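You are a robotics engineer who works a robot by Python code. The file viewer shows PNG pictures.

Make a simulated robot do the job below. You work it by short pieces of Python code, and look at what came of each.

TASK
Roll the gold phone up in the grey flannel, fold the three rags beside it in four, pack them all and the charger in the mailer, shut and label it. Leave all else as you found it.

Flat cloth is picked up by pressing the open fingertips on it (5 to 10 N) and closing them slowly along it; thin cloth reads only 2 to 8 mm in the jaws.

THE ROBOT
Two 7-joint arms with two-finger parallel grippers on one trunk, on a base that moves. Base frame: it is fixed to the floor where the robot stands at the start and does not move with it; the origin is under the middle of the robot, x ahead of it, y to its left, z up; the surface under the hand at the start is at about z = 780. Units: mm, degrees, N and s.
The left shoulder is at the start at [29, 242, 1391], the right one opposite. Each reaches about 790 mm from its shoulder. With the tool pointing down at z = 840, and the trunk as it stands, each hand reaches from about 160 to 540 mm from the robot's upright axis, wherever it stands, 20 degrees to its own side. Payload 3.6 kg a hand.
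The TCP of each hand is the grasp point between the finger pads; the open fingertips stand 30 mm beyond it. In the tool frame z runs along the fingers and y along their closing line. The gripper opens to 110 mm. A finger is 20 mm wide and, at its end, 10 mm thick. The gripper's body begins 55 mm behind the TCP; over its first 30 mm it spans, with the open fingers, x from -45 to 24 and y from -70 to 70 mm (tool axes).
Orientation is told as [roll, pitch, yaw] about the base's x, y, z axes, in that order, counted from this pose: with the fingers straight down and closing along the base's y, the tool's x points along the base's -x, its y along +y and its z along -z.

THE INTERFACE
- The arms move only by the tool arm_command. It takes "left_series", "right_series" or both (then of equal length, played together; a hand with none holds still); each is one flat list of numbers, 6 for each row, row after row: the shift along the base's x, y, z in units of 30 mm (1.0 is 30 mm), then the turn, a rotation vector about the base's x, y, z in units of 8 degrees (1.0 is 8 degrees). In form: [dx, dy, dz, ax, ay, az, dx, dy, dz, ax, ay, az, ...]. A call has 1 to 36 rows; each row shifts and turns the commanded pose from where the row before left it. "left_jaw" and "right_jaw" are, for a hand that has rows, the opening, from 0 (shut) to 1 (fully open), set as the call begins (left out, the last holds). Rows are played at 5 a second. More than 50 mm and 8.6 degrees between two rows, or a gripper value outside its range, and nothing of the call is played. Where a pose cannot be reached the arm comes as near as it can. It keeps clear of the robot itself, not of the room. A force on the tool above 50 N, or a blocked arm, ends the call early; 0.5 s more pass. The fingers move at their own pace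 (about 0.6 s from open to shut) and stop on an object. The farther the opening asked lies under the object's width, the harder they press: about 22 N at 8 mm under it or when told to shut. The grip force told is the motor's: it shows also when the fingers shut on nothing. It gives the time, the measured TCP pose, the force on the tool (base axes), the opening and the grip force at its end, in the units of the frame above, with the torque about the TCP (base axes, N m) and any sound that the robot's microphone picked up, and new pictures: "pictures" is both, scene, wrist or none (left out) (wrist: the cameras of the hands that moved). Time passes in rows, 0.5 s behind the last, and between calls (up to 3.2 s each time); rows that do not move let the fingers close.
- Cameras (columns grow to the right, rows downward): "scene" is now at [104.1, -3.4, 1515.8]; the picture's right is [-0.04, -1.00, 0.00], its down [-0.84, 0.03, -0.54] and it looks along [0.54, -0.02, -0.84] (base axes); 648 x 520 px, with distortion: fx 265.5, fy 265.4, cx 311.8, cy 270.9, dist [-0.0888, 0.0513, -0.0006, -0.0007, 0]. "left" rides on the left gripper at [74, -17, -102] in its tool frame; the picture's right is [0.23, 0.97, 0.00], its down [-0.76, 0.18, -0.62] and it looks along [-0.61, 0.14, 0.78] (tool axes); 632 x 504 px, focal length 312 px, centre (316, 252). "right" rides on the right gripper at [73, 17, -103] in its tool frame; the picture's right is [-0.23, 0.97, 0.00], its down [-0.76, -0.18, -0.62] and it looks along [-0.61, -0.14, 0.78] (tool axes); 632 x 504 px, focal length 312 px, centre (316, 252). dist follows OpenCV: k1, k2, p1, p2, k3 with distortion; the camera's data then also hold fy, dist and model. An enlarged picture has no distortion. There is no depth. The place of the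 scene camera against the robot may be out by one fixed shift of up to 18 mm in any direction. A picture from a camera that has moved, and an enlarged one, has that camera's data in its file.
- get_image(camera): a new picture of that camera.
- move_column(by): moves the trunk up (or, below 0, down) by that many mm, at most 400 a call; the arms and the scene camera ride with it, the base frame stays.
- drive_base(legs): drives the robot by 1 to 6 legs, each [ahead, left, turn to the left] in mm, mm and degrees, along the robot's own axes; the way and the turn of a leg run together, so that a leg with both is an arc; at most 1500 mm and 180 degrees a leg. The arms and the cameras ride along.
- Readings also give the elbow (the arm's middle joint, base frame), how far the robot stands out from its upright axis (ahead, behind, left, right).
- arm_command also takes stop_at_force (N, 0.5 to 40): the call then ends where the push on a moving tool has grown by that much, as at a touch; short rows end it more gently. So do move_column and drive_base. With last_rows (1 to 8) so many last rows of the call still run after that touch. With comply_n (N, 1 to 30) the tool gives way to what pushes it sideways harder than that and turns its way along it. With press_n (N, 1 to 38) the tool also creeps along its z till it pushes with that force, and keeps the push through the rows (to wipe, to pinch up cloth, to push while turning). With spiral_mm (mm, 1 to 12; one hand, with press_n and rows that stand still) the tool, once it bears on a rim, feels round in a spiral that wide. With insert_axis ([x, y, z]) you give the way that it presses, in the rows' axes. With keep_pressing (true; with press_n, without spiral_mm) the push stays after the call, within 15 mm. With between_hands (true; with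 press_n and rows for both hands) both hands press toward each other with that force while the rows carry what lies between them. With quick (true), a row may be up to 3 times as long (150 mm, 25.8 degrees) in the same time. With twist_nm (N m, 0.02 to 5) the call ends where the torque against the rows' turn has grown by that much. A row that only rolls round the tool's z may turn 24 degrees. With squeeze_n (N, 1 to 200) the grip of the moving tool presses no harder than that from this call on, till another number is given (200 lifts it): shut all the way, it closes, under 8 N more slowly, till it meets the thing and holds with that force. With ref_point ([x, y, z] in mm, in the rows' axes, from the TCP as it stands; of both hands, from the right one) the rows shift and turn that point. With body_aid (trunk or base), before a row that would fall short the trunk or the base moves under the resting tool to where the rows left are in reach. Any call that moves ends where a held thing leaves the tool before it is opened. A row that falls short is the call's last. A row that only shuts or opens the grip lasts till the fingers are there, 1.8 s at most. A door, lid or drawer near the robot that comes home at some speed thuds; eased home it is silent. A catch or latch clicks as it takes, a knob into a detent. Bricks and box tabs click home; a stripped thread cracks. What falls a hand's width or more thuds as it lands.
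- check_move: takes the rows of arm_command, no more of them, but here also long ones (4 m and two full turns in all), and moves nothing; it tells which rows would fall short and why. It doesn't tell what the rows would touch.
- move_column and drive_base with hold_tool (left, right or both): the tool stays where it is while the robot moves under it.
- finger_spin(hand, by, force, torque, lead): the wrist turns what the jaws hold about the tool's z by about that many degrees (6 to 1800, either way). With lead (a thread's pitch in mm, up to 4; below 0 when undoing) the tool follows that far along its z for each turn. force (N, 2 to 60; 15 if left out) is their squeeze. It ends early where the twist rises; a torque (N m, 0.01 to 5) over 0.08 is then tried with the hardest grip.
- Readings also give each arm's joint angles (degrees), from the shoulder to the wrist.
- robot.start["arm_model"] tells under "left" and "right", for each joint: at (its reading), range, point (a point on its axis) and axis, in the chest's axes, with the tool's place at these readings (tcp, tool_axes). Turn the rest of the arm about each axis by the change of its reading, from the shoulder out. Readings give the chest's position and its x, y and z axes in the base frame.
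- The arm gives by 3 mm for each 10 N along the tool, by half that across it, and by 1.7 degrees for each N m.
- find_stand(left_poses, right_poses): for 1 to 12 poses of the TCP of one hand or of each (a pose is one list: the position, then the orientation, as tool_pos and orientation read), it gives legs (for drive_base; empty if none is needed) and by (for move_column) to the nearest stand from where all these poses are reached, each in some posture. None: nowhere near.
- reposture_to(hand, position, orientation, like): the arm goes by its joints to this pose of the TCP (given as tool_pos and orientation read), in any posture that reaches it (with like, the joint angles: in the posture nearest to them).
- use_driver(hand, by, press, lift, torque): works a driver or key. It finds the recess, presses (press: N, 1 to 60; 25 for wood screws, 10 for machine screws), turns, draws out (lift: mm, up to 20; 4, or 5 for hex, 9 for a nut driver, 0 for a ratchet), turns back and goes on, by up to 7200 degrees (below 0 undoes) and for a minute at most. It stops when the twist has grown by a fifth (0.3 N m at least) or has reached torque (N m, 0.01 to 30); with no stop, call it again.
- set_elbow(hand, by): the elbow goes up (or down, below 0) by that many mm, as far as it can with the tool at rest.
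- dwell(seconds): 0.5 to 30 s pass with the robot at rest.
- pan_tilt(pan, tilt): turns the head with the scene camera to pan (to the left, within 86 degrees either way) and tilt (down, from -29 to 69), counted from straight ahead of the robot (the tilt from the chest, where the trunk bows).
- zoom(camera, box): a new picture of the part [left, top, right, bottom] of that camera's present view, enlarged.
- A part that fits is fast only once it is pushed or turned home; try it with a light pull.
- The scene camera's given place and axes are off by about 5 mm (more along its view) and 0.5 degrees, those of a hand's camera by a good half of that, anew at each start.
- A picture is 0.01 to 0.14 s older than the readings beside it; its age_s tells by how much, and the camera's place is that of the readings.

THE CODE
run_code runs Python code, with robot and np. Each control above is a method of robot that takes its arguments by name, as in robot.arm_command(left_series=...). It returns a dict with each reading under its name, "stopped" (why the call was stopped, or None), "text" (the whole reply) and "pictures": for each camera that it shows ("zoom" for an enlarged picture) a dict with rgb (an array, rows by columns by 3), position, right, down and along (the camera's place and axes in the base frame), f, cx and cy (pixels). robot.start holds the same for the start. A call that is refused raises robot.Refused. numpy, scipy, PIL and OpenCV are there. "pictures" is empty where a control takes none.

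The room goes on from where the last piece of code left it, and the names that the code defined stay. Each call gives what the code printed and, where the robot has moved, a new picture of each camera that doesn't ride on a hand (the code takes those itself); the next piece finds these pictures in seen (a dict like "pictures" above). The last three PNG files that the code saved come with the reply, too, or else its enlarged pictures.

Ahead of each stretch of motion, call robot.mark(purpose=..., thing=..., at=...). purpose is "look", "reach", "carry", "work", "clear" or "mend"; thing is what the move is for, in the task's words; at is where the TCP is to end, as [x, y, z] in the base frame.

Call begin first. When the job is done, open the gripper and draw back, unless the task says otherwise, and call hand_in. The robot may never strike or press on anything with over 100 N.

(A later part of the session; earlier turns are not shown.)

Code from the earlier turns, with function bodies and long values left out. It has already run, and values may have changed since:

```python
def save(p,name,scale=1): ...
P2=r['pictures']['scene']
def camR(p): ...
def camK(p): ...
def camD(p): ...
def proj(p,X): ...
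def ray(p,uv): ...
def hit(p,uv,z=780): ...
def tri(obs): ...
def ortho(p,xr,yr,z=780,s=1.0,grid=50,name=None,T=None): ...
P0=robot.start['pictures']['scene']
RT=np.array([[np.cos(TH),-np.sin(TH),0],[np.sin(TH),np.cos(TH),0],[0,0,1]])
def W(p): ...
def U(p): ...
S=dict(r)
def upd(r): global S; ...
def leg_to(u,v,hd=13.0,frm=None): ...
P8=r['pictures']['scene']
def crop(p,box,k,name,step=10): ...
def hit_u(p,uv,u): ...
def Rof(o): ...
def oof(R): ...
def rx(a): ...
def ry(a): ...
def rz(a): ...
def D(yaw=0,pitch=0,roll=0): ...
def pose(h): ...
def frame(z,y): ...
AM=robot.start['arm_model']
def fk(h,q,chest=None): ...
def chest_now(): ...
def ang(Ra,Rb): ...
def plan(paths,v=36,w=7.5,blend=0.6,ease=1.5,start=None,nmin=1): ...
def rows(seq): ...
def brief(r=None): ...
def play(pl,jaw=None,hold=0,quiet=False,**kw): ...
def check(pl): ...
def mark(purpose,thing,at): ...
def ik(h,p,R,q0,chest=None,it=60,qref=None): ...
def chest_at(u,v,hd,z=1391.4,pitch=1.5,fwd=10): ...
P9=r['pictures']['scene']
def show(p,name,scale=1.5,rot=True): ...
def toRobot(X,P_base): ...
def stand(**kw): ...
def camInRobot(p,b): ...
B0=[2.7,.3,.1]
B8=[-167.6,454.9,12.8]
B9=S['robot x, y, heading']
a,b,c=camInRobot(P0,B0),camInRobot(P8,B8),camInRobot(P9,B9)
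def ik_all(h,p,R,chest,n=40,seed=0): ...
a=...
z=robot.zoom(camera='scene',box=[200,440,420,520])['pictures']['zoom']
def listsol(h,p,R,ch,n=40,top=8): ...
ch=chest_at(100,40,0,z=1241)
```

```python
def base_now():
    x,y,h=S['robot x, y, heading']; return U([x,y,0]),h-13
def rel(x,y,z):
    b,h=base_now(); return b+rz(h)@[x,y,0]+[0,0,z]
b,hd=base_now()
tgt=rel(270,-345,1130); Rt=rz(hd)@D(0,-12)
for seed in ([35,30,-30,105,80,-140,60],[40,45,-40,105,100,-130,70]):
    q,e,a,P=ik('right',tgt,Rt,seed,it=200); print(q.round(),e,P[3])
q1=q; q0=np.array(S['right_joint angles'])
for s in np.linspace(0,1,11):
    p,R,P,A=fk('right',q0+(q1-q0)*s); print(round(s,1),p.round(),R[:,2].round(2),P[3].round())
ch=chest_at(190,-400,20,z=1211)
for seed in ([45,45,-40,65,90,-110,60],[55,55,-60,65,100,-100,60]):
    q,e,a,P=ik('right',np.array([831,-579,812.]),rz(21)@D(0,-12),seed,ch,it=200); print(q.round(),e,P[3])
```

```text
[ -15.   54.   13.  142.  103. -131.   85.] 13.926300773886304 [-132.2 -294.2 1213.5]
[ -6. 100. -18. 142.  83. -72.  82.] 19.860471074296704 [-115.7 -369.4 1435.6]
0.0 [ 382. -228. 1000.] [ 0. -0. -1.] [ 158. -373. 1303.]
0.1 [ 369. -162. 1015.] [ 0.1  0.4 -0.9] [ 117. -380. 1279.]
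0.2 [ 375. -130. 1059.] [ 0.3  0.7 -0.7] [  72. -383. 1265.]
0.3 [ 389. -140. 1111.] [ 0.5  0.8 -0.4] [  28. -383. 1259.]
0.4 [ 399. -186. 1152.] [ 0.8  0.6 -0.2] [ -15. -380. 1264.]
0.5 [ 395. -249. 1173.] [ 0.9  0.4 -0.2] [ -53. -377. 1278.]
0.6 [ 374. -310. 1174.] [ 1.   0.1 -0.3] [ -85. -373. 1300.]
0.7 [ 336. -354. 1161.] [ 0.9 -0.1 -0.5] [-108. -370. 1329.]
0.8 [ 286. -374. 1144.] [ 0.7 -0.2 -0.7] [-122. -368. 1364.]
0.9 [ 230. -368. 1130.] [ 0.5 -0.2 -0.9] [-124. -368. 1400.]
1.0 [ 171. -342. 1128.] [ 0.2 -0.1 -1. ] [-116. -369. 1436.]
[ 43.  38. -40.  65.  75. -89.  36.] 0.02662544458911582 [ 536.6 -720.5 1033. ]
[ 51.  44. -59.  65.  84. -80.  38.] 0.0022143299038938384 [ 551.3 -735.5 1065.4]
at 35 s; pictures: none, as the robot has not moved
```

```python
tgt=rel(255,-400,1050); Rt=rz(hd)@D(0,-12)
q1,e,a,P=ik('right',tgt,Rt,[10,45,-20,120,100,-135,80],it=200); print(q1.round(),e,P[3],tgt)
for s in np.linspace(0,1,6):
    p,R,P,A=fk('right',q0+(q1-q0)*s); print(round(s,1),p.round(),R[:,2].round(2),P[3].round())
def arc(lg,s):
    b,h=base_now(); w=np.radians(lg[2])*s; t=np.array(lg[:2])*s
    V=np.eye(2) if abs(w)<1e-4 else np.array([[np.sin(w),-(1-np.cos(w))],[1-np.cos(w),np.sin(w)]])/w
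    return b+rz(h)@np.r_[V@t,0],h+np.degrees(w)
lg=leg_to(190,-400,33); print(lg)
for s in np.linspace(0,1,6):
    b_,h_=arc(lg,s); print(b_.round(),round(h_),(b_+rz(h_)@[255,-400,0]).round(),(b_+rz(h_)@[310,330,0]).round())
pl=plan({'left':[(rel(310,330,1100),rz(hd)@D(-75))]}); print(check(pl),rel(310,330,1100))
```

```text
[ -32.   46.   20.  134.   81. -108.   53.] 0.003732105026216619 [-174.7 -234.9 1203.7] [ 127.2 -358.1 1050. ]
0.0 [ 382. -228. 1000.] [ 0. -0. -1.] [ 158. -373. 1303.]
0.2 [ 433.  -60. 1100.] [ 0.4  0.8 -0.5] [ 114. -354. 1229.]
0.4 [ 488. -143. 1222.] [0.9 0.5 0.1] [  49. -327. 1178.]
0.6 [ 442. -324. 1184.] [ 1.  -0.2 -0.1] [ -27. -294. 1155.]
0.8 [ 295. -394. 1080.] [ 0.6 -0.4 -0.7] [-105. -262. 1165.]
1.0 [ 127. -358. 1050.] [ 0.2 -0.1 -1. ] [-175. -235. 1204.]
[112.79845511885974, -525.9685505915919, 55.19999999999999]
[149. 116.   0.] -35 [ 127. -358.    0.] [593. 207.   0.]
[117.  13.   0.] -24 [ 186. -456.    0.] [535. 188.   0.]
[105. -93.   0.] -13 [ 262. -541.    0.] [482. 158.   0.]
[ 113. -200.    0.] -2 [ 353. -609.    0.] [435. 118.   0.]
[ 142. -304.    0.] 9 [ 456. -659.    0.] [397.  70.   0.]
[ 190. -400.    0.] 20 [ 566. -689.    0.] [368.  16.   0.]
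every row is in reach [ 592.9  206.7 1100. ]
at 35 s; pictures: scene
```

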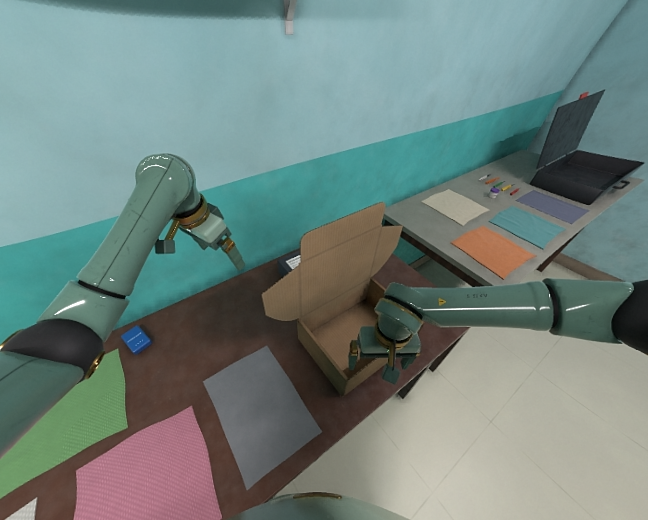

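```python
mark("clear","left hand, away from the lid",rel(310,330,1100))
r=play(pl,jaw={'left':45})
mark("reach","gold phone",[831,-579,812])
r=upd(robot.reposture_to(hand='right',position=W(tgt).tolist(),orientation=oof(RT@Rt).tolist(),like=[float(x) for x in q1])); brief(r)
if not r['stopped']:
    r=upd(robot.drive_base(legs=[leg_to(190,-400,33)])); brief(r)
    P10=r['pictures']['scene']; save(P10,'s.png',2)
```

```text
t=37.9 stop=None base=[149.4 115.8],-35.2 chest=[ 159.9  109.2 1391.5]
 l: p=[ 593.3  206.8 1100.8] o=[   0.1   -0.2 -110.4] F=[ 0.6 -0.2  0. ] T=[0.03, 0.05, 0.0] open=44.8 g=0.2 q=[8, 56, -13, 130, 113, -138, 19] el=[ 504.  473. 1214.]
 r: p=[ 382.4 -228.7  998.9] o=[ -0.2  -0.1 -35.9] F=[ 0.   0.  -0.6] T=[-0.01, 0.0, 0.01] open=109.9 g=0.1 q=[74, 34, -106, 103, -134, 82, -128] el=[ 158. -373. 1302.]
 left joints allow a turn about the tool's z of: [200.0, -160.0]
t=42.4 stop=None base=[149.4 115.8],-35.2 chest=[ 159.4  109.5 1391.2]
 l: p=[ 593.2  206.8 1100.5] o=[   0.1   -0.2 -110.3] F=[ 0.2 -0.   0.1] T=[0.02, 0.03, 0.01] open=44.8 g=0.0 q=[9, 56, -13, 130, 113, -138, 19] el=[ 504.  472. 1214.]
 r: p=[ 127.2 -358.7 1049.4] o=[  0.1 -12.1 -35. ] F=[ 0.  -0.3 -0.3] T=[0.04, 0.0, 0.01] open=109.9 g=0.0 q=[-34, 49, 20, 134, 80, -104, 54] el=[-179. -244. 1215.]
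t=46.2 stop=None base=[ 191.5 -394.4],19.5 chest=[ 199.3 -389.7 1391.2]
 l: p=[ 367.9   21.5 1100.4] o=[ -0.   -0.2 -55.3] F=[0.  0.  0.1] T=[-0.0, -0.01, 0.01] open=44.8 g=0.1 q=[9, 56, -13, 130, 113, -138, 19] el=[  99.  101. 1214.]
 r: p=[ 563.7 -684.  1049.6] o=[  0.1 -12.   20. ] F=[ 0.3 -0.3 -0.2] T=[0.03, 0.04, 0.02] open=109.9 g=0.0 q=[-34, 49, 20, 134, 81, -104, 54] el=[ 295. -871. 1216.]
 cut short: leg 1
at 46 s; pictures: scene, s.png
```

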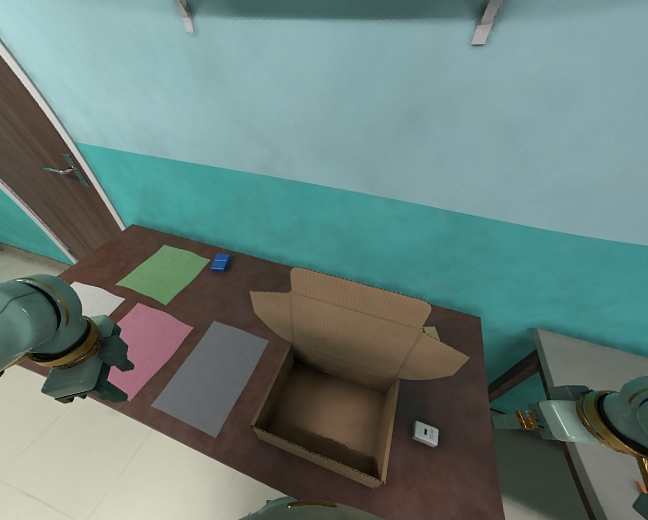

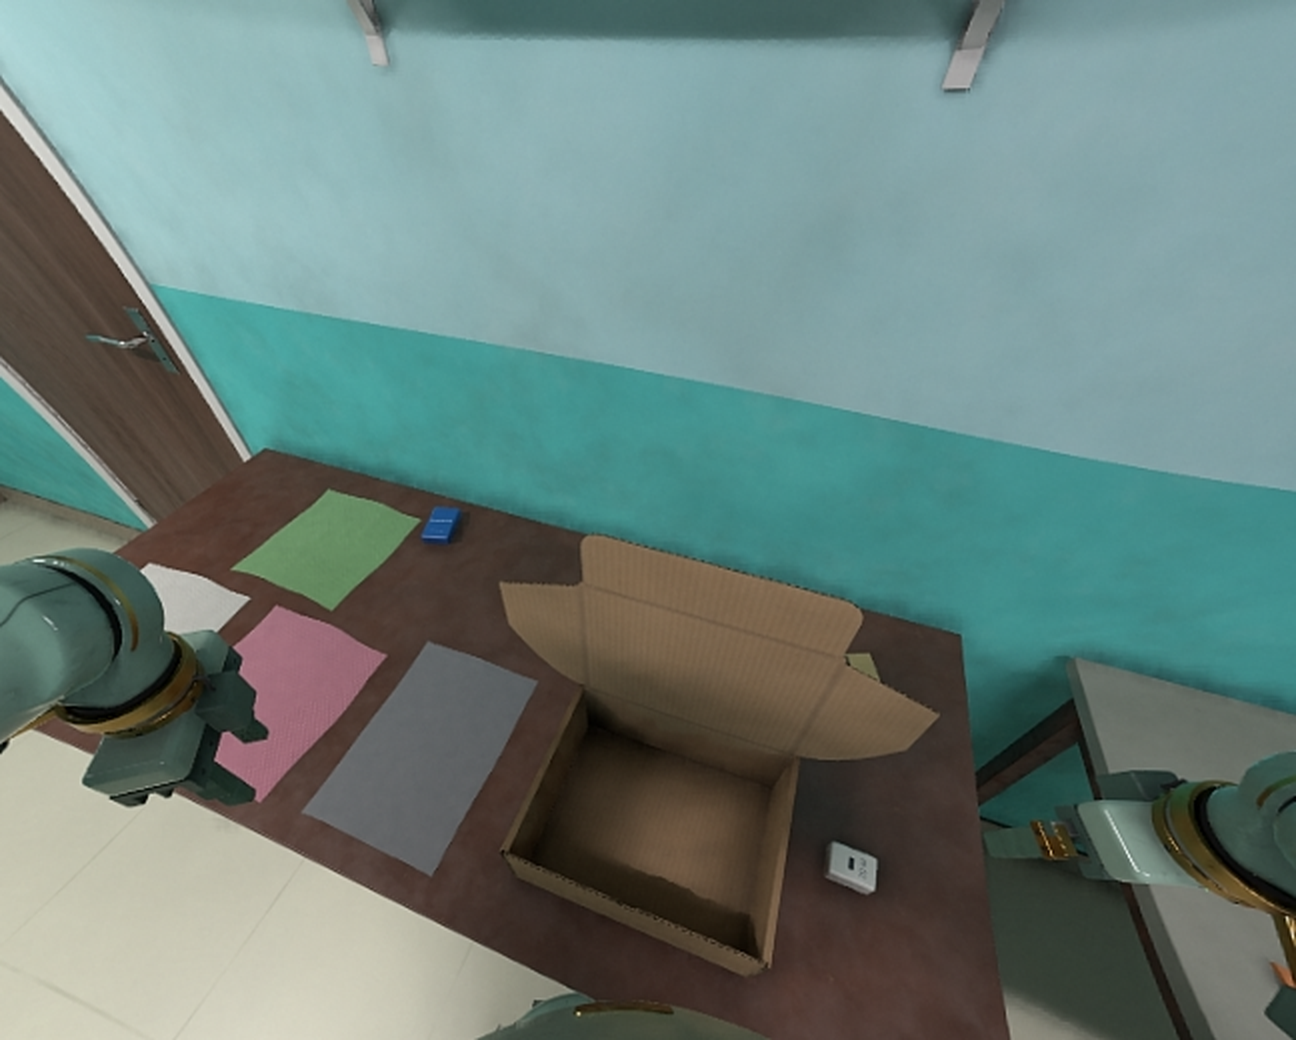

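```python
print(r['text'])
z=robot.zoom(camera='scene',box=[395,405,455,460])['pictures']['zoom']; Zch=z; save(z,'z0.png',1.2)
ortho(P10,(300,1050),(-800,300),s=1.2,grid=50,name='o0.png',T=W)
```

```text
t: 46.2
left_tool_pos: [353.6, 103.7, 1100.4]
left_orientation: [0.0, -0.2, -42.3]
left_contact_force: [0.0, 0.0, 0.1]
left_wrist_torque: [0.0, -0.01, 0.01]
left_opening: 44.8
left_finger_force: 0.1
left_joint angles: [8.7, 55.5, -12.9, 129.9, 113.3, -138.5, 19.2]
left_elbow: [73.9, 120.9, 1214.1]
right_tool_pos: [703.1, -539.7, 1049.6]
right_orientation: [0.1, -12.0, 33.0]
right_contact_force: [0.4, -0.2, -0.2]
right_wrist_torque: [0.02, 0.05, 0.02]
right_opening: 109.9
right_finger_force: 0.0
right_joint angles: [-33.8, 49.3, 20.2, 134.0, 80.6, -104.4, 53.8]
right_elbow: [483.1, -782.0, 1216.0]
trunk travel left (down, up): [-505.0, 258.0]
robot x, y, heading: [275.3, -341.2, 32.5]
stands out: [370.0, 320.0, 580.0, 560.0]
chest position: [281.9, -334.9, 1391.2]
chest axes: [[0.8422, 0.5385, -0.0267], [-0.5387, 0.8425, 0.0003], [0.0227, 0.0142, 0.9996]]
head pan, tilt: [-0.1, 45.0]
cut short: leg 1
at 46 s; pictures: z0.png, o0.png
```

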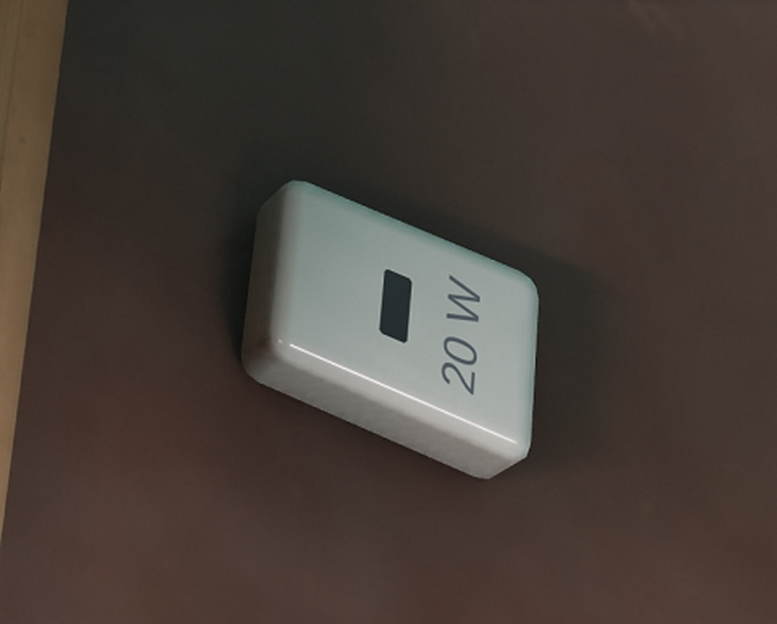

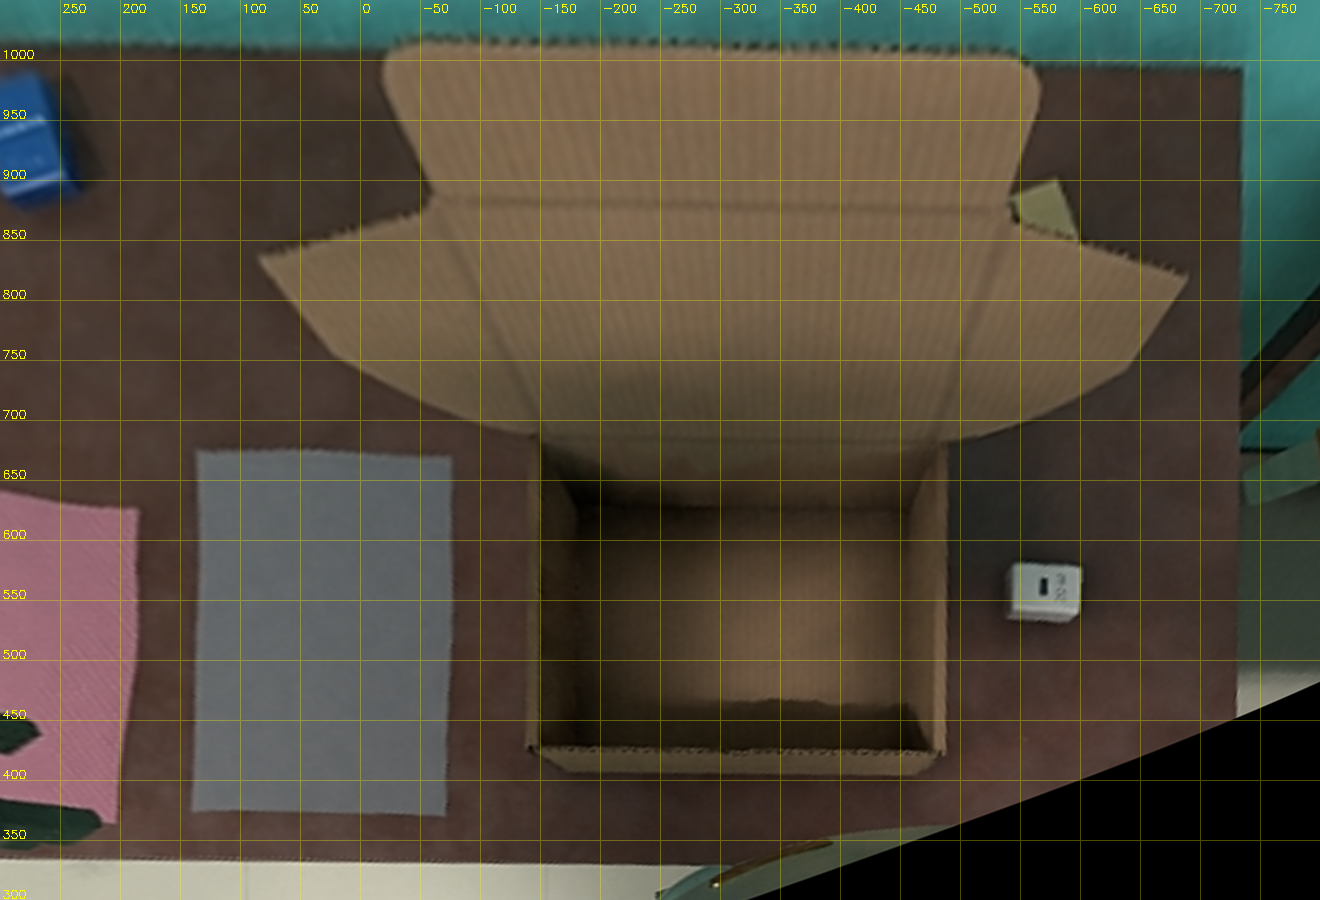

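```python
mark("reach","gold phone",[831,-579,812])
r=upd(robot.move_column(by=-170)); brief(r); print(S['stands out'],np.round(S['chest axes'],3).tolist())
Rg=rz(21)@D(0,-12)
pl=plan({'right':[([690,-680,915],None),([790,-600,905],Rg)]})
print(check(pl))
print(check(plan({'right':[([690,-680,915],None),([790,-600,905],Rg),([825,-581,812],Rg)]})))
q=S['right_joint angles']
for p,R in pl['right'][1:]:
    q,e,a,P=ik('right',p,R,q); print(p,q.round(),round(e),P[3].round(),P[5].round())
```

```text
t=48.8 stop=None base=[ 191.4 -394.2],19.5 chest=[ 228.8 -378.4 1223.7]
 l: p=[367.2  21.1 931. ] o=[  0.3   0.  -55.3] F=[-0.1  0.2  0.1] T=[-0.04, -0.0, 0.0] open=44.8 g=0.1 q=[28, 78, -40, 136, 101, -103, 11] el=[ 113.  157. 1154.]
 r: p=[ 563.6 -683.8  880.2] o=[  0.2 -12.1  20.1] F=[ 0.1 -0.1 -0.1] T=[0.01, 0.02, 0.02] open=109.9 g=0.1 q=[-50, 60, 28, 138, 74, -85, 55] el=[ 322. -897. 1121.]
[370.0, 320.0, 620.0, 600.0] [[0.837, 0.535, -0.116], [-0.539, 0.843, 0.0], [0.098, 0.063, 0.993]]
every row is in reach
every row is in reach
[ 574.5 -683.5  883.2] [-48.  62.  28. 137.  76. -85.  55.] 0 [ 335. -897. 1125.] [ 537. -698. 1069.]
[ 604.8 -682.6  891.5] [-44.  68.  26. 132.  80. -84.  56.] 0 [ 368. -898. 1136.] [ 568. -697. 1077.]
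[ 638.4 -681.5  900.8] [-38.  76.  23. 127.  84. -80.  56.] 0 [ 404. -896. 1156.] [ 601. -696. 1087.]
[ 671.6 -679.2  909.2] [-32.  86.  15. 122.  87. -72.  54.] 0 [ 445. -889. 1193.] [ 634. -694. 1095.]
[ 702.1 -668.3  912.8] [-35. 106.   9. 116.  90. -51.  54.] 0 [ 506. -853. 1270.] [ 665. -683. 1099.]
[ 729.7 -648.2  911. ] [-46. 114.  17. 110.  94. -46.  53.] 0 [ 539. -823. 1283.] [ 693. -662. 1097.]
[ 756.8 -626.5  908.3] [-52. 121.  22. 104.  99. -43.  51.] 0 [ 566. -793. 1287.] [ 720. -641. 1094.]
[ 781.3 -607.   905.9] [-57. 126.  25.  98. 104. -42.  47.] 0 [ 585. -767. 1285.] [ 744. -621. 1092.]
[ 790. -600.  905.] [-59. 128.  27.  96. 106. -42.  46.] 0 [ 591. -758. 1283.] [ 753. -614. 1091.]
at 49 s; pictures: scene
```

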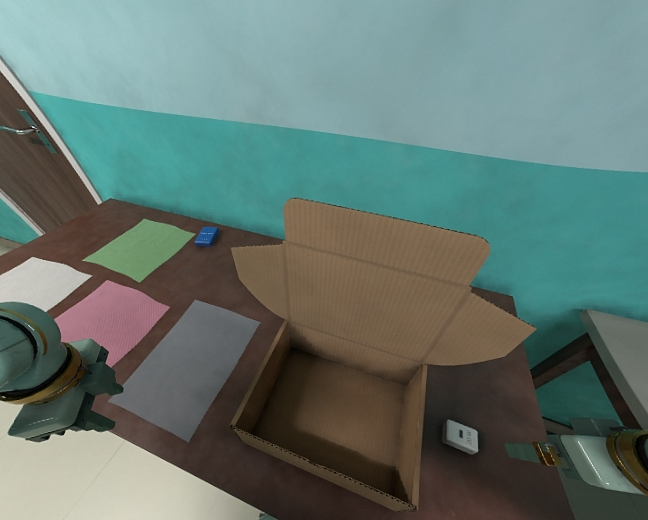

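```python
pl=plan({'right':[([715,-688,912],None),([800,-598,895],Rg)]})
r=play(pl,jaw={'right':100},pictures='wrist')
R1=r['pictures']['right']; show(R1,'r.png',1.6)
ortho(R1,(700,960),(-720,-440),z=789,s=3.5,grid=20,name='o0.png',T=W)
```

```text
t=51.2 stop=None base=[ 191.4 -394.2],19.5 chest=[ 230.1 -378.3 1221. ]
 l: p=[367.6  21.2 930.5] o=[  0.2   0.  -55.3] F=[0.2 0.1 0.3] T=[-0.0, 0.04, 0.01] open=44.8 g=0.1 q=[29, 79, -40, 137, 102, -103, 11] el=[ 113.  157. 1153.]
 r: p=[ 799.9 -597.6  894.9] o=[  0.1 -11.8  20.6] F=[-0.1 -0.3 -0.1] T=[0.02, 0.01, 0.03] open=99.9 g=0.1 q=[-60, 130, 27, 93, 109, -41, 44] el=[ 599. -748. 1277.]
 right joints allow a turn about the tool's z of: [150.0, -220.0]
at 51 s; pictures: scene, r.png, o0.png
```

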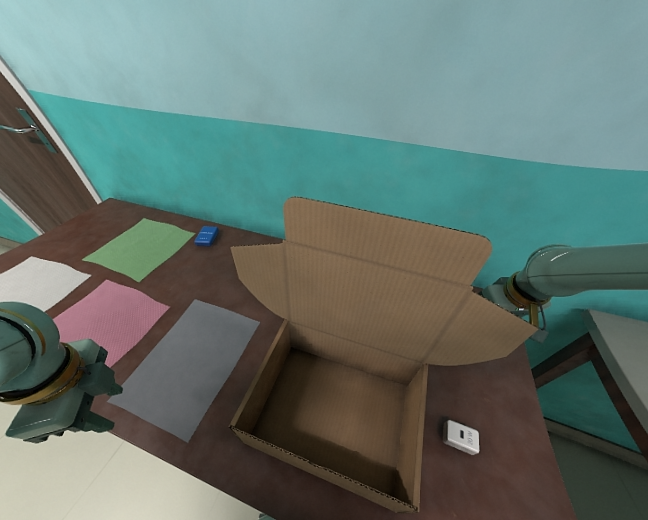

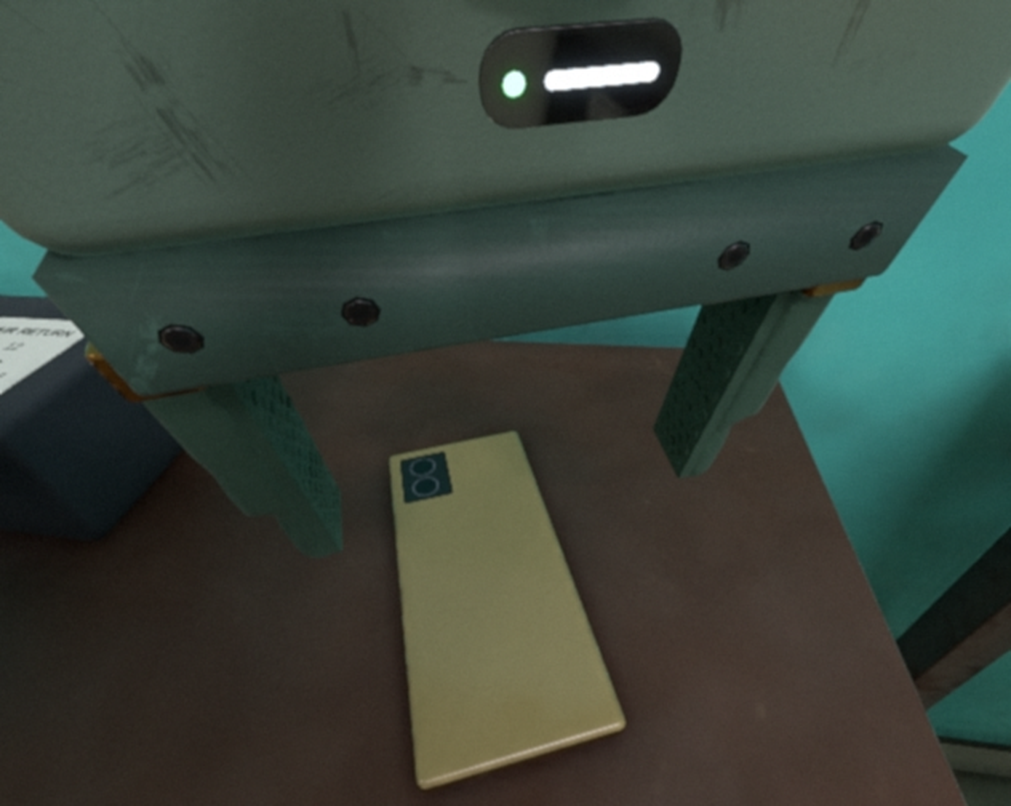

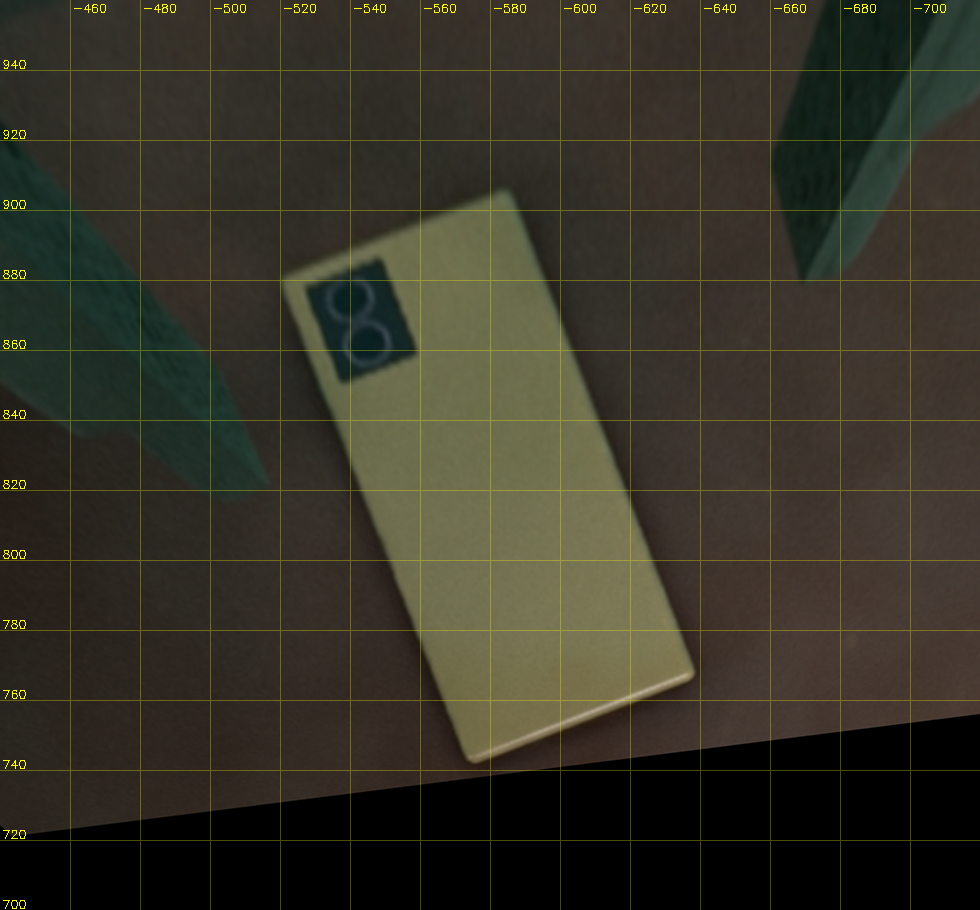

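```python
Rg=D(20.9)
pl=plan({'right':[([823.5,-579.5,845],Rg),([823.5,-579.5,823],Rg)]},v=[30,18])
print(check(pl))
mark("reach","gold phone",[823.5,-579.5,811])
r=play(pl,jaw={'right':92})
def touch(hs,dist=20,f=4,back=0,dirn=(0,0,-1),step=3,**kw):
    hs=[hs] if isinstance(hs,str) else hs; n=int(np.ceil(dist/step)); d=W(dirn)/np.linalg.norm(dirn)
    ser=list(d*dist/n/30)+[0,0,0]; ser=ser*n
    if back: ser+=list(-d*back/30)+[0,0,0]; kw['last_rows']=1
    r=upd(robot.arm_command(**{h+'_series':[float(x) for x in ser] for h in hs},stop_at_force=f,**kw)); brief(r); return r
r=touch('right',22,3,back=2.0,pictures='wrist'); show(r['pictures']['right'],'r.png',1.3)
```

```text
right hand would fall short: row 3, 4, 5 (row 3: joint 1, 2 at its end (1 is at the shoulder); short by 17.0 mm and 3.0 degrees; another posture of the arm reaches the last pose; with body_aid the robot looks for a place from which the rows are in reach)
t=52.3 stop=None base=[ 191.4 -394.2],19.5 chest=[ 229.9 -378.6 1221.2]
 l: p=[367.5  20.7 930.6] o=[  0.2   0.  -55.3] F=[0.2 0.1 0.2] T=[-0.02, 0.04, 0.01] open=44.8 g=0.0 q=[29, 79, -40, 137, 102, -103, 11] el=[ 113.  157. 1153.]
 r: p=[ 815.5 -586.3  859.4] o=[-0.1 -3.6 21. ] F=[ 0.1 -0.2 -0.2] T=[0.01, 0.02, 0.01] open=92.1 g=0.1 q=[-66, 147, 16, 78, 144, -38, 20] el=[ 631. -666. 1269.]
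 right hand out of reach, approached as far as the arm can: row 3 (row 3: joint 1, 2 at its end (1 is at the shoulder); short by 17.0 mm and 3.0 degrees) | right joints allow a turn about the tool's z of: [150.0, -190.0]
t=52.8 stop=None base=[ 191.4 -394.2],19.5 chest=[ 230.2 -378.  1221.2]
 l: p=[367.5  21.5 930.4] o=[  0.2   0.  -55.3] F=[0.2 0.1 0.1] T=[-0.03, 0.03, 0.01] open=44.8 g=0.0 q=[29, 79, -40, 137, 102, -103, 11] el=[ 113.  157. 1153.]
 r: p=[ 814.5 -586.7  858. ] o=[-0.1 -3.5 21. ] F=[ 0.1 -0.3 -0.1] T=[0.04, 0.03, 0.01] open=92.1 g=0.1 q=[-66, 147, 16, 78, 144, -38, 20] el=[ 631. -666. 1269.]
 right hand out of reach, approached as far as the arm can: row 2 (row 2: joint 1, 2 at its end (1 is at the shoulder); short by 4.0 mm and 0.0 degrees) | right joints allow a turn about the tool's z of: [150.0, -190.0]
at 53 s; pictures: scene, r.png
```

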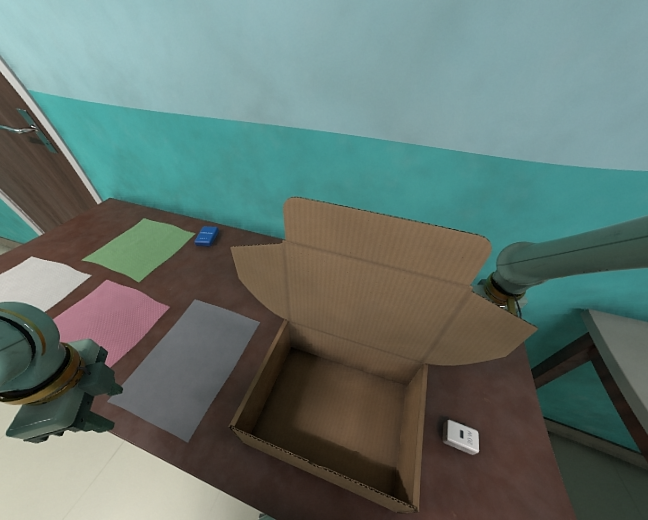

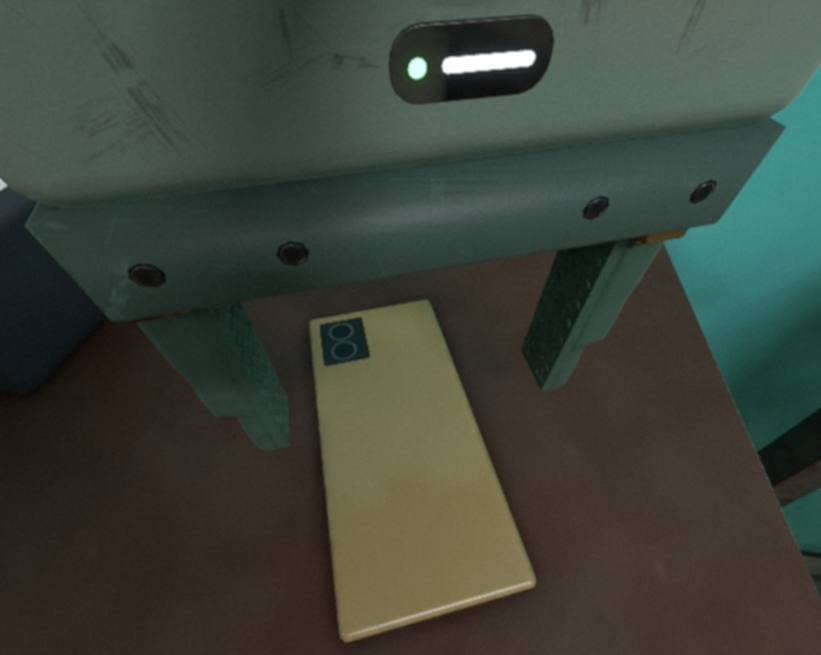

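```python
def ok(pl,verbose=True):
    t=check(pl); g=t.startswith('every row is in reach')
    if not g and verbose: print(t)
    return g
def tip2tcp(tip,R): return np.array(tip,float)-30*R[:,2]
for pit in (-8,-12,-16,-20):
    Rg=rz(20.9)@D(0,pit); t=tip2tcp([823.5,-579.5,778],Rg)
    print(pit,t,check(plan({'right':[(t+[0,0,20],Rg),(t,Rg)]},v=10)))
```

```text
-8 [ 819.6 -581.   807.7] right hand would fall short: row 2, 3, 4, 5, 6 (row 2: joint 1, 2 at its end (1 is at the shoulder); short by 10.0 mm and 1.0 degrees; another posture of the arm reaches the last pose; with body_aid the robot looks for a place from which the rows are in reach)
-12 [ 817.7 -581.7  807.3] right hand would fall short: row 2, 3, 4, 5, 6 (row 2: joint 1, 2 at its end (1 is at the shoulder); short by 8.0 mm and 2.0 degrees; another posture of the arm reaches the last pose; with body_aid the robot looks for a place from which the rows are in reach)
-16 [ 815.8 -582.4  806.8] right hand would fall short: row 3, 4, 5, 6 (row 3: joint 1, 2 at its end (1 is at the shoulder); short by 11.0 mm and 4.0 degrees; another posture of the arm reaches the last pose; with body_aid the robot looks for a place from which the rows are in reach)
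-20 [ 813.9 -583.2  806.2] right hand would fall short: row 4, 5, 6 (row 4: joint 1, 2 at its end (1 is at the shoulder); short by 10.0 mm and 4.0 degrees; another posture of the arm reaches the last pose; with body_aid the robot looks for a place from which the rows are in reach)
at 53 s; pictures: scene
```

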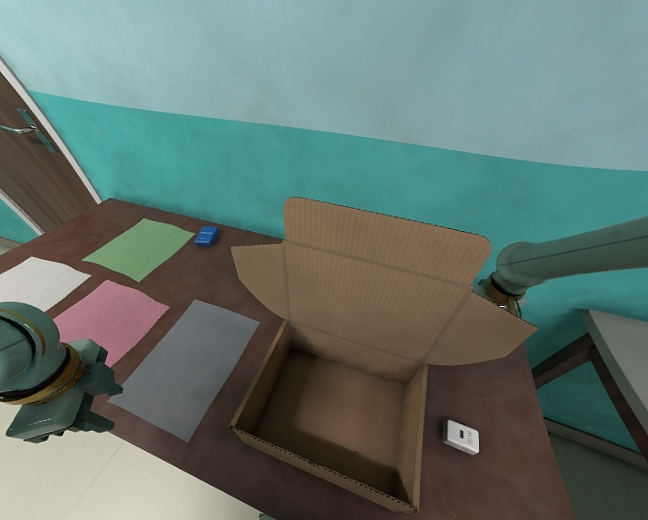

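```python
b,hd=base_now()
def chest_model(u,v,hd,z):
    d=1391.4-z; return chest_at(u,v,hd,z,pitch=1.5+d*5.2/170,fwd=10+d*31/170)
for z_ in (1221,1180,1160,1140):
    ch=chest_model(b[0],b[1],hd,z_)
    for pit in (0,-8):
        Rg=rz(20.9)@D(0,pit); t=tip2tcp([823.5,-579.5,778],Rg)
        q,e,a,P=ik('right',t,Rg,[-62,140,20,80,130,-40,30],ch,it=300); print(z_,pit,q.round(),round(e),P[3].round())
```

```text
1221 0 [-64. 145.  18.  68. 151. -41.  15.] 124 [ 627. -678. 1279.]
1221 -8 [-64. 145.  16.  76. 140. -26.  19.] 98 [ 627. -679. 1279.]
1180 0 [-64. 145.  20.  73. 146. -45.  21.] 51 [ 635. -674. 1233.]
1180 -8 [-64. 145.  16.  81. 134. -30.  25.] 17 [ 635. -676. 1232.]
1160 0 [-64. 145.  21.  76. 144. -47.  24.] 13 [ 639. -673. 1210.]
1160 -8 [-62. 142.  20.  85. 127. -35.  32.] 0 [ 633. -691. 1214.]
1140 0 [-62. 142.  24.  79. 139. -51.  29.] 0 [ 638. -685. 1194.]
1140 -8 [-58. 141.  19.  88. 127. -37.  33.] 0 [ 631. -696. 1210.]
at 53 s; pictures: none, as the robot has not moved
```

```python
mark("reach","gold phone",[821,-580,811])
r=upd(robot.move_column(by=-75,hold_tool='right')); brief(r)
Rg=rz(20.9)@D(0,-4); t=tip2tcp([823.5,-579.5,780],Rg)
if ok(plan({'right':[(t+[0,0,25],Rg),(t-[0,0,5],Rg)]},v=10)):
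    r=play(plan({'right':[(t+[0,0,12],Rg)]},v=20))
    r=touch('right',20,3,back=2.0,pictures='wrist'); show(r['pictures']['right'],'r.png',1.3)
```

```text
t=54.7 stop=None base=[ 191.4 -394.2],19.5 chest=[ 252.9 -370.  1146.8]
 l: p=[367.7  21.8 855.4] o=[  0.1   0.  -55.2] F=[0.2 0.1 0.2] T=[-0.04, 0.03, 0.01] open=44.8 g=0.1 q=[30, 84, -42, 141, 98, -97, 11] el=[ 123.  167. 1100.]
 r: p=[ 814.7 -586.4  858.1] o=[-0.2 -3.7 21. ] F=[ 0.1 -0.1 -0.1] T=[0.0, 0.02, 0.0] open=92.1 g=0.1 q=[-46, 145, 10, 92, 142, -40, 24] el=[ 628. -681. 1261.]
t=55.8 stop=None base=[ 191.4 -394.2],19.5 chest=[ 253.  -369.9 1146.2]
 l: p=[367.6  21.9 855.3] o=[  0.1   0.  -55.2] F=[0.2 0.1 0.2] T=[-0.03, 0.04, 0.01] open=44.8 g=0.1 q=[30, 84, -42, 141, 99, -97, 11] el=[ 123.  167. 1100.]
 r: p=[ 821.4 -579.9  821.5] o=[-0.1 -3.7 21. ] F=[ 0.1 -0.1  0. ] T=[0.02, 0.03, 0.01] open=92.1 g=0.1 q=[-55, 140, 19, 87, 132, -43, 31] el=[ 639. -691. 1219.]
 right joints allow a turn about the tool's z of: [150.0, -210.0]
t=57.6 stop=None base=[ 191.4 -394.2],19.5 chest=[ 253.6 -369.7 1144.8]
 l: p=[367.7  21.8 855.1] o=[  0.1   0.  -55.2] F=[0.3 0.1 0.2] T=[-0.01, 0.03, 0.0] open=44.8 g=0.1 q=[30, 84, -41, 141, 99, -97, 11] el=[ 123.  167. 1100.]
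 r: p=[ 821.3 -580.3  822.8] o=[ 0.  -4.2 21. ] F=[ 0.2 -0.3  0. ] T=[0.03, 0.03, 0.0] open=92.1 g=0.1 q=[-55, 138, 21, 88, 129, -45, 33] el=[ 637. -701. 1216.]
 right joints allow a turn about the tool's z of: [150.0, -210.0] | a touch in row 3; it went on from row 8
at 58 s; pictures: scene, r.png
```

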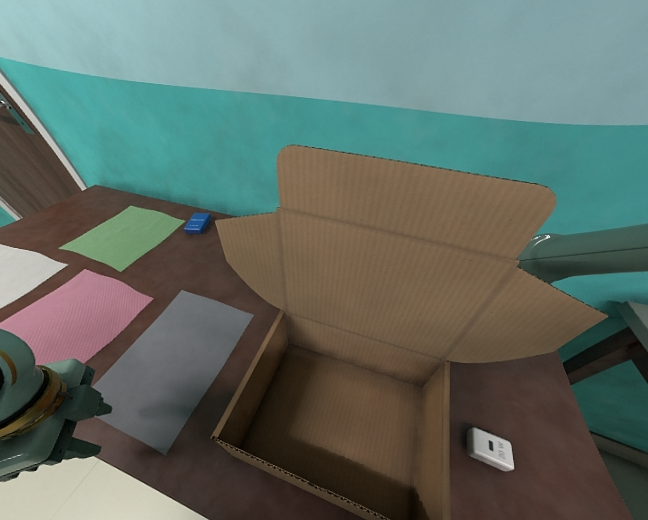

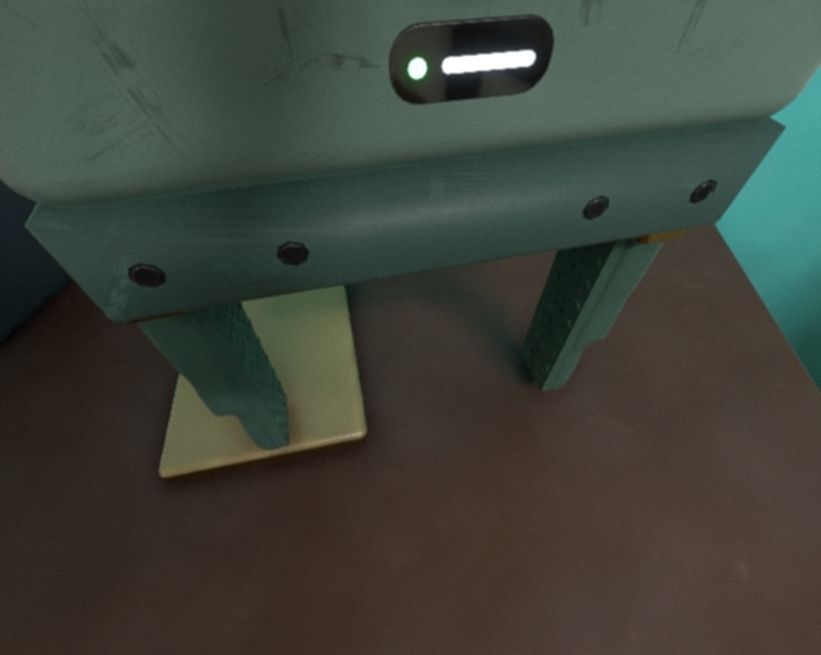

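```python
R2=r['pictures']['right']
print({k:v for k,v in R2.items() if k!='rgb'})
R2b=robot.get_image(camera='right')['pictures']['right']
ortho(R2b,(720,1000),(-780,-400),z=789,s=2.5,grid=20,name='o0.png',T=W)
ortho(R1,(720,1000),(-780,-400),z=789,s=2.5,grid=20,name='o1.png',T=W)
show(R2b,'r.png',1.3)
```

```text
{'position': array([ 852.5, -413. ,  918.7]), 'right': array([-0.4,  0.9,  0. ]), 'down': array([0.7, 0.3, 0.7]), 'along': array([ 0.6,  0.3, -0.7]), 'f': 312.1, 'cx': 316.0, 'cy': 252.0, 'age_s': 0.118}
at 58 s; pictures: o0.png, o1.png, r.png
```

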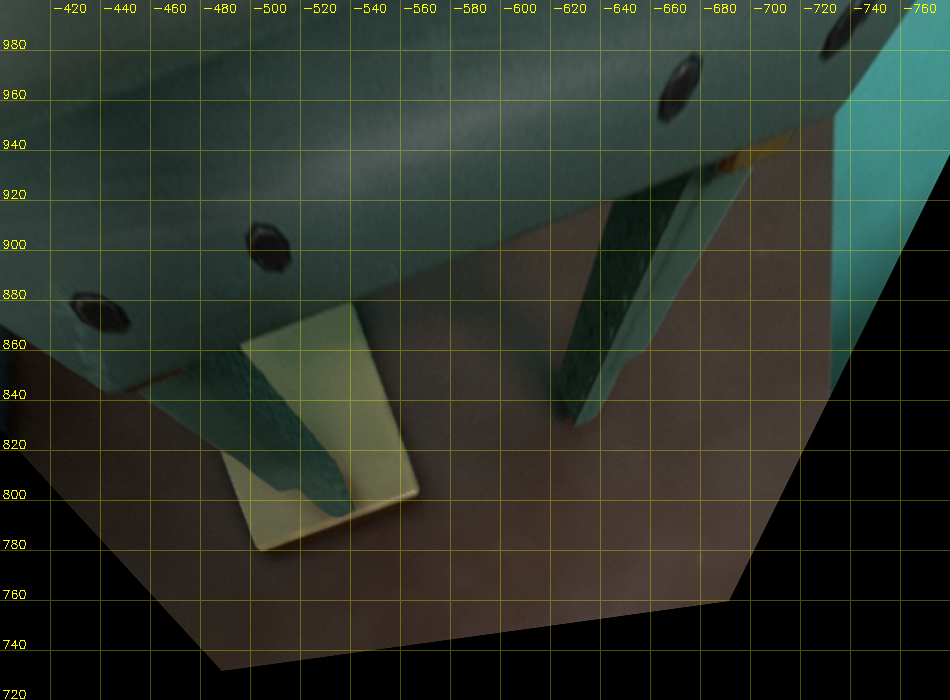

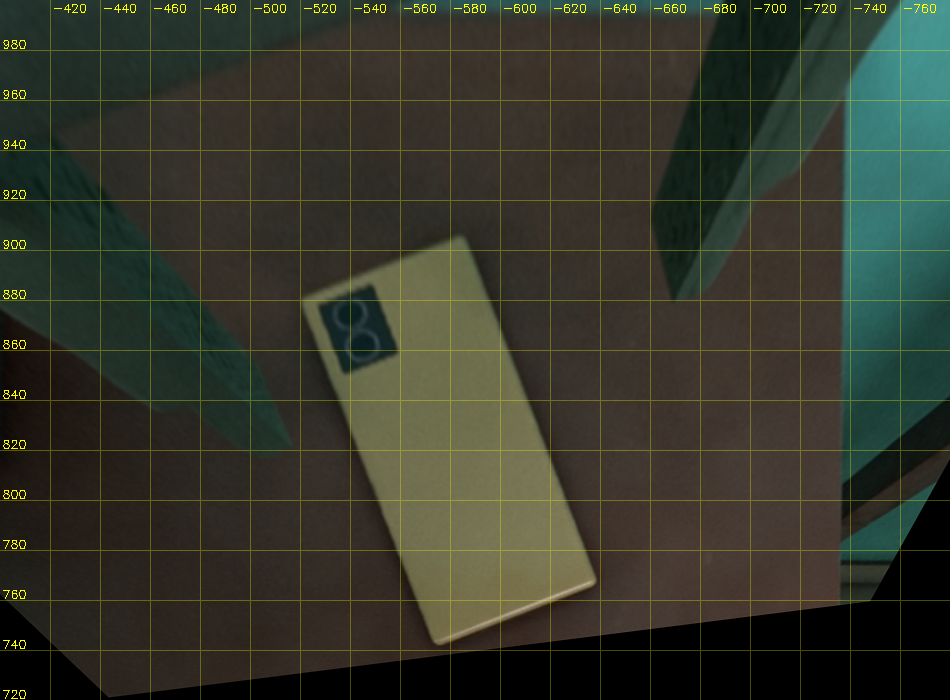

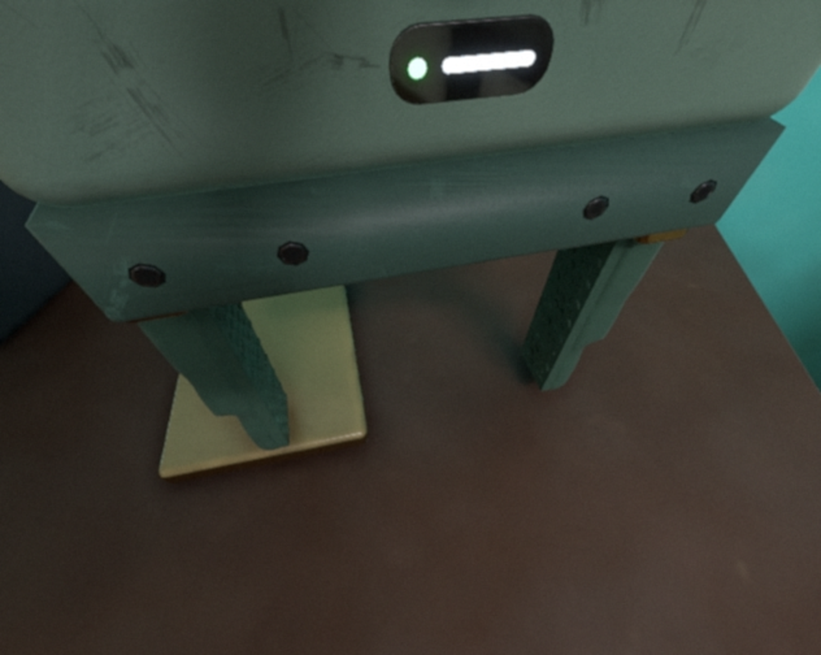

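```python
Pn=robot.get_image(camera='scene')['pictures']['scene']
print(proj(Pn,W([[628.9,-82.5,1071.8],[627.1,-189.9,1113.6],[628.7,-457.6,1109.6],[632.2,-566.5,1061.5],[414.8,-175,886]])))
crop(Pn,[190,130,630,480],2,'c0.png',step=20)
ortho(R1,(720,1000),(-560,-300),z=780,s=2.5,grid=20,name='o1.png',T=W)
ortho(R2b,(720,1000),(-560,-300),z=780,s=2.5,grid=20,name='o0.png',T=W)
c=np.array([791.5,-535.3,780])+rz(19.8)@[74.5,0,0]; print(c)
for pit in (-4,-8,-12):
    Rg=rz(19.8)@D(0,pit); t=tip2tcp(c,Rg)
    print(pit,check(plan({'right':[([830,-565,835],None),(t+[0,0,25],Rg),(t-[0,0,4],Rg)]},v=15)))
```

```text
[[211.5 216.6]
 [275.4 204.3]
 [513.6 254.8]
 [604.4 309.1]
 [215.7 431.8]]
[ 861.6 -510.1  780. ]
-4 right hand would fall short: row 8 (row 8: joint 1, 2 at its end (1 is at the shoulder); short by 4.0 mm and 0.0 degrees; another posture of the arm reaches the last pose; with body_aid the robot looks for a place from which the rows are in reach)
-8 every row is in reach
-12 every row is in reach
at 58 s; pictures: scene, c0.png, o1.png, o0.png
```

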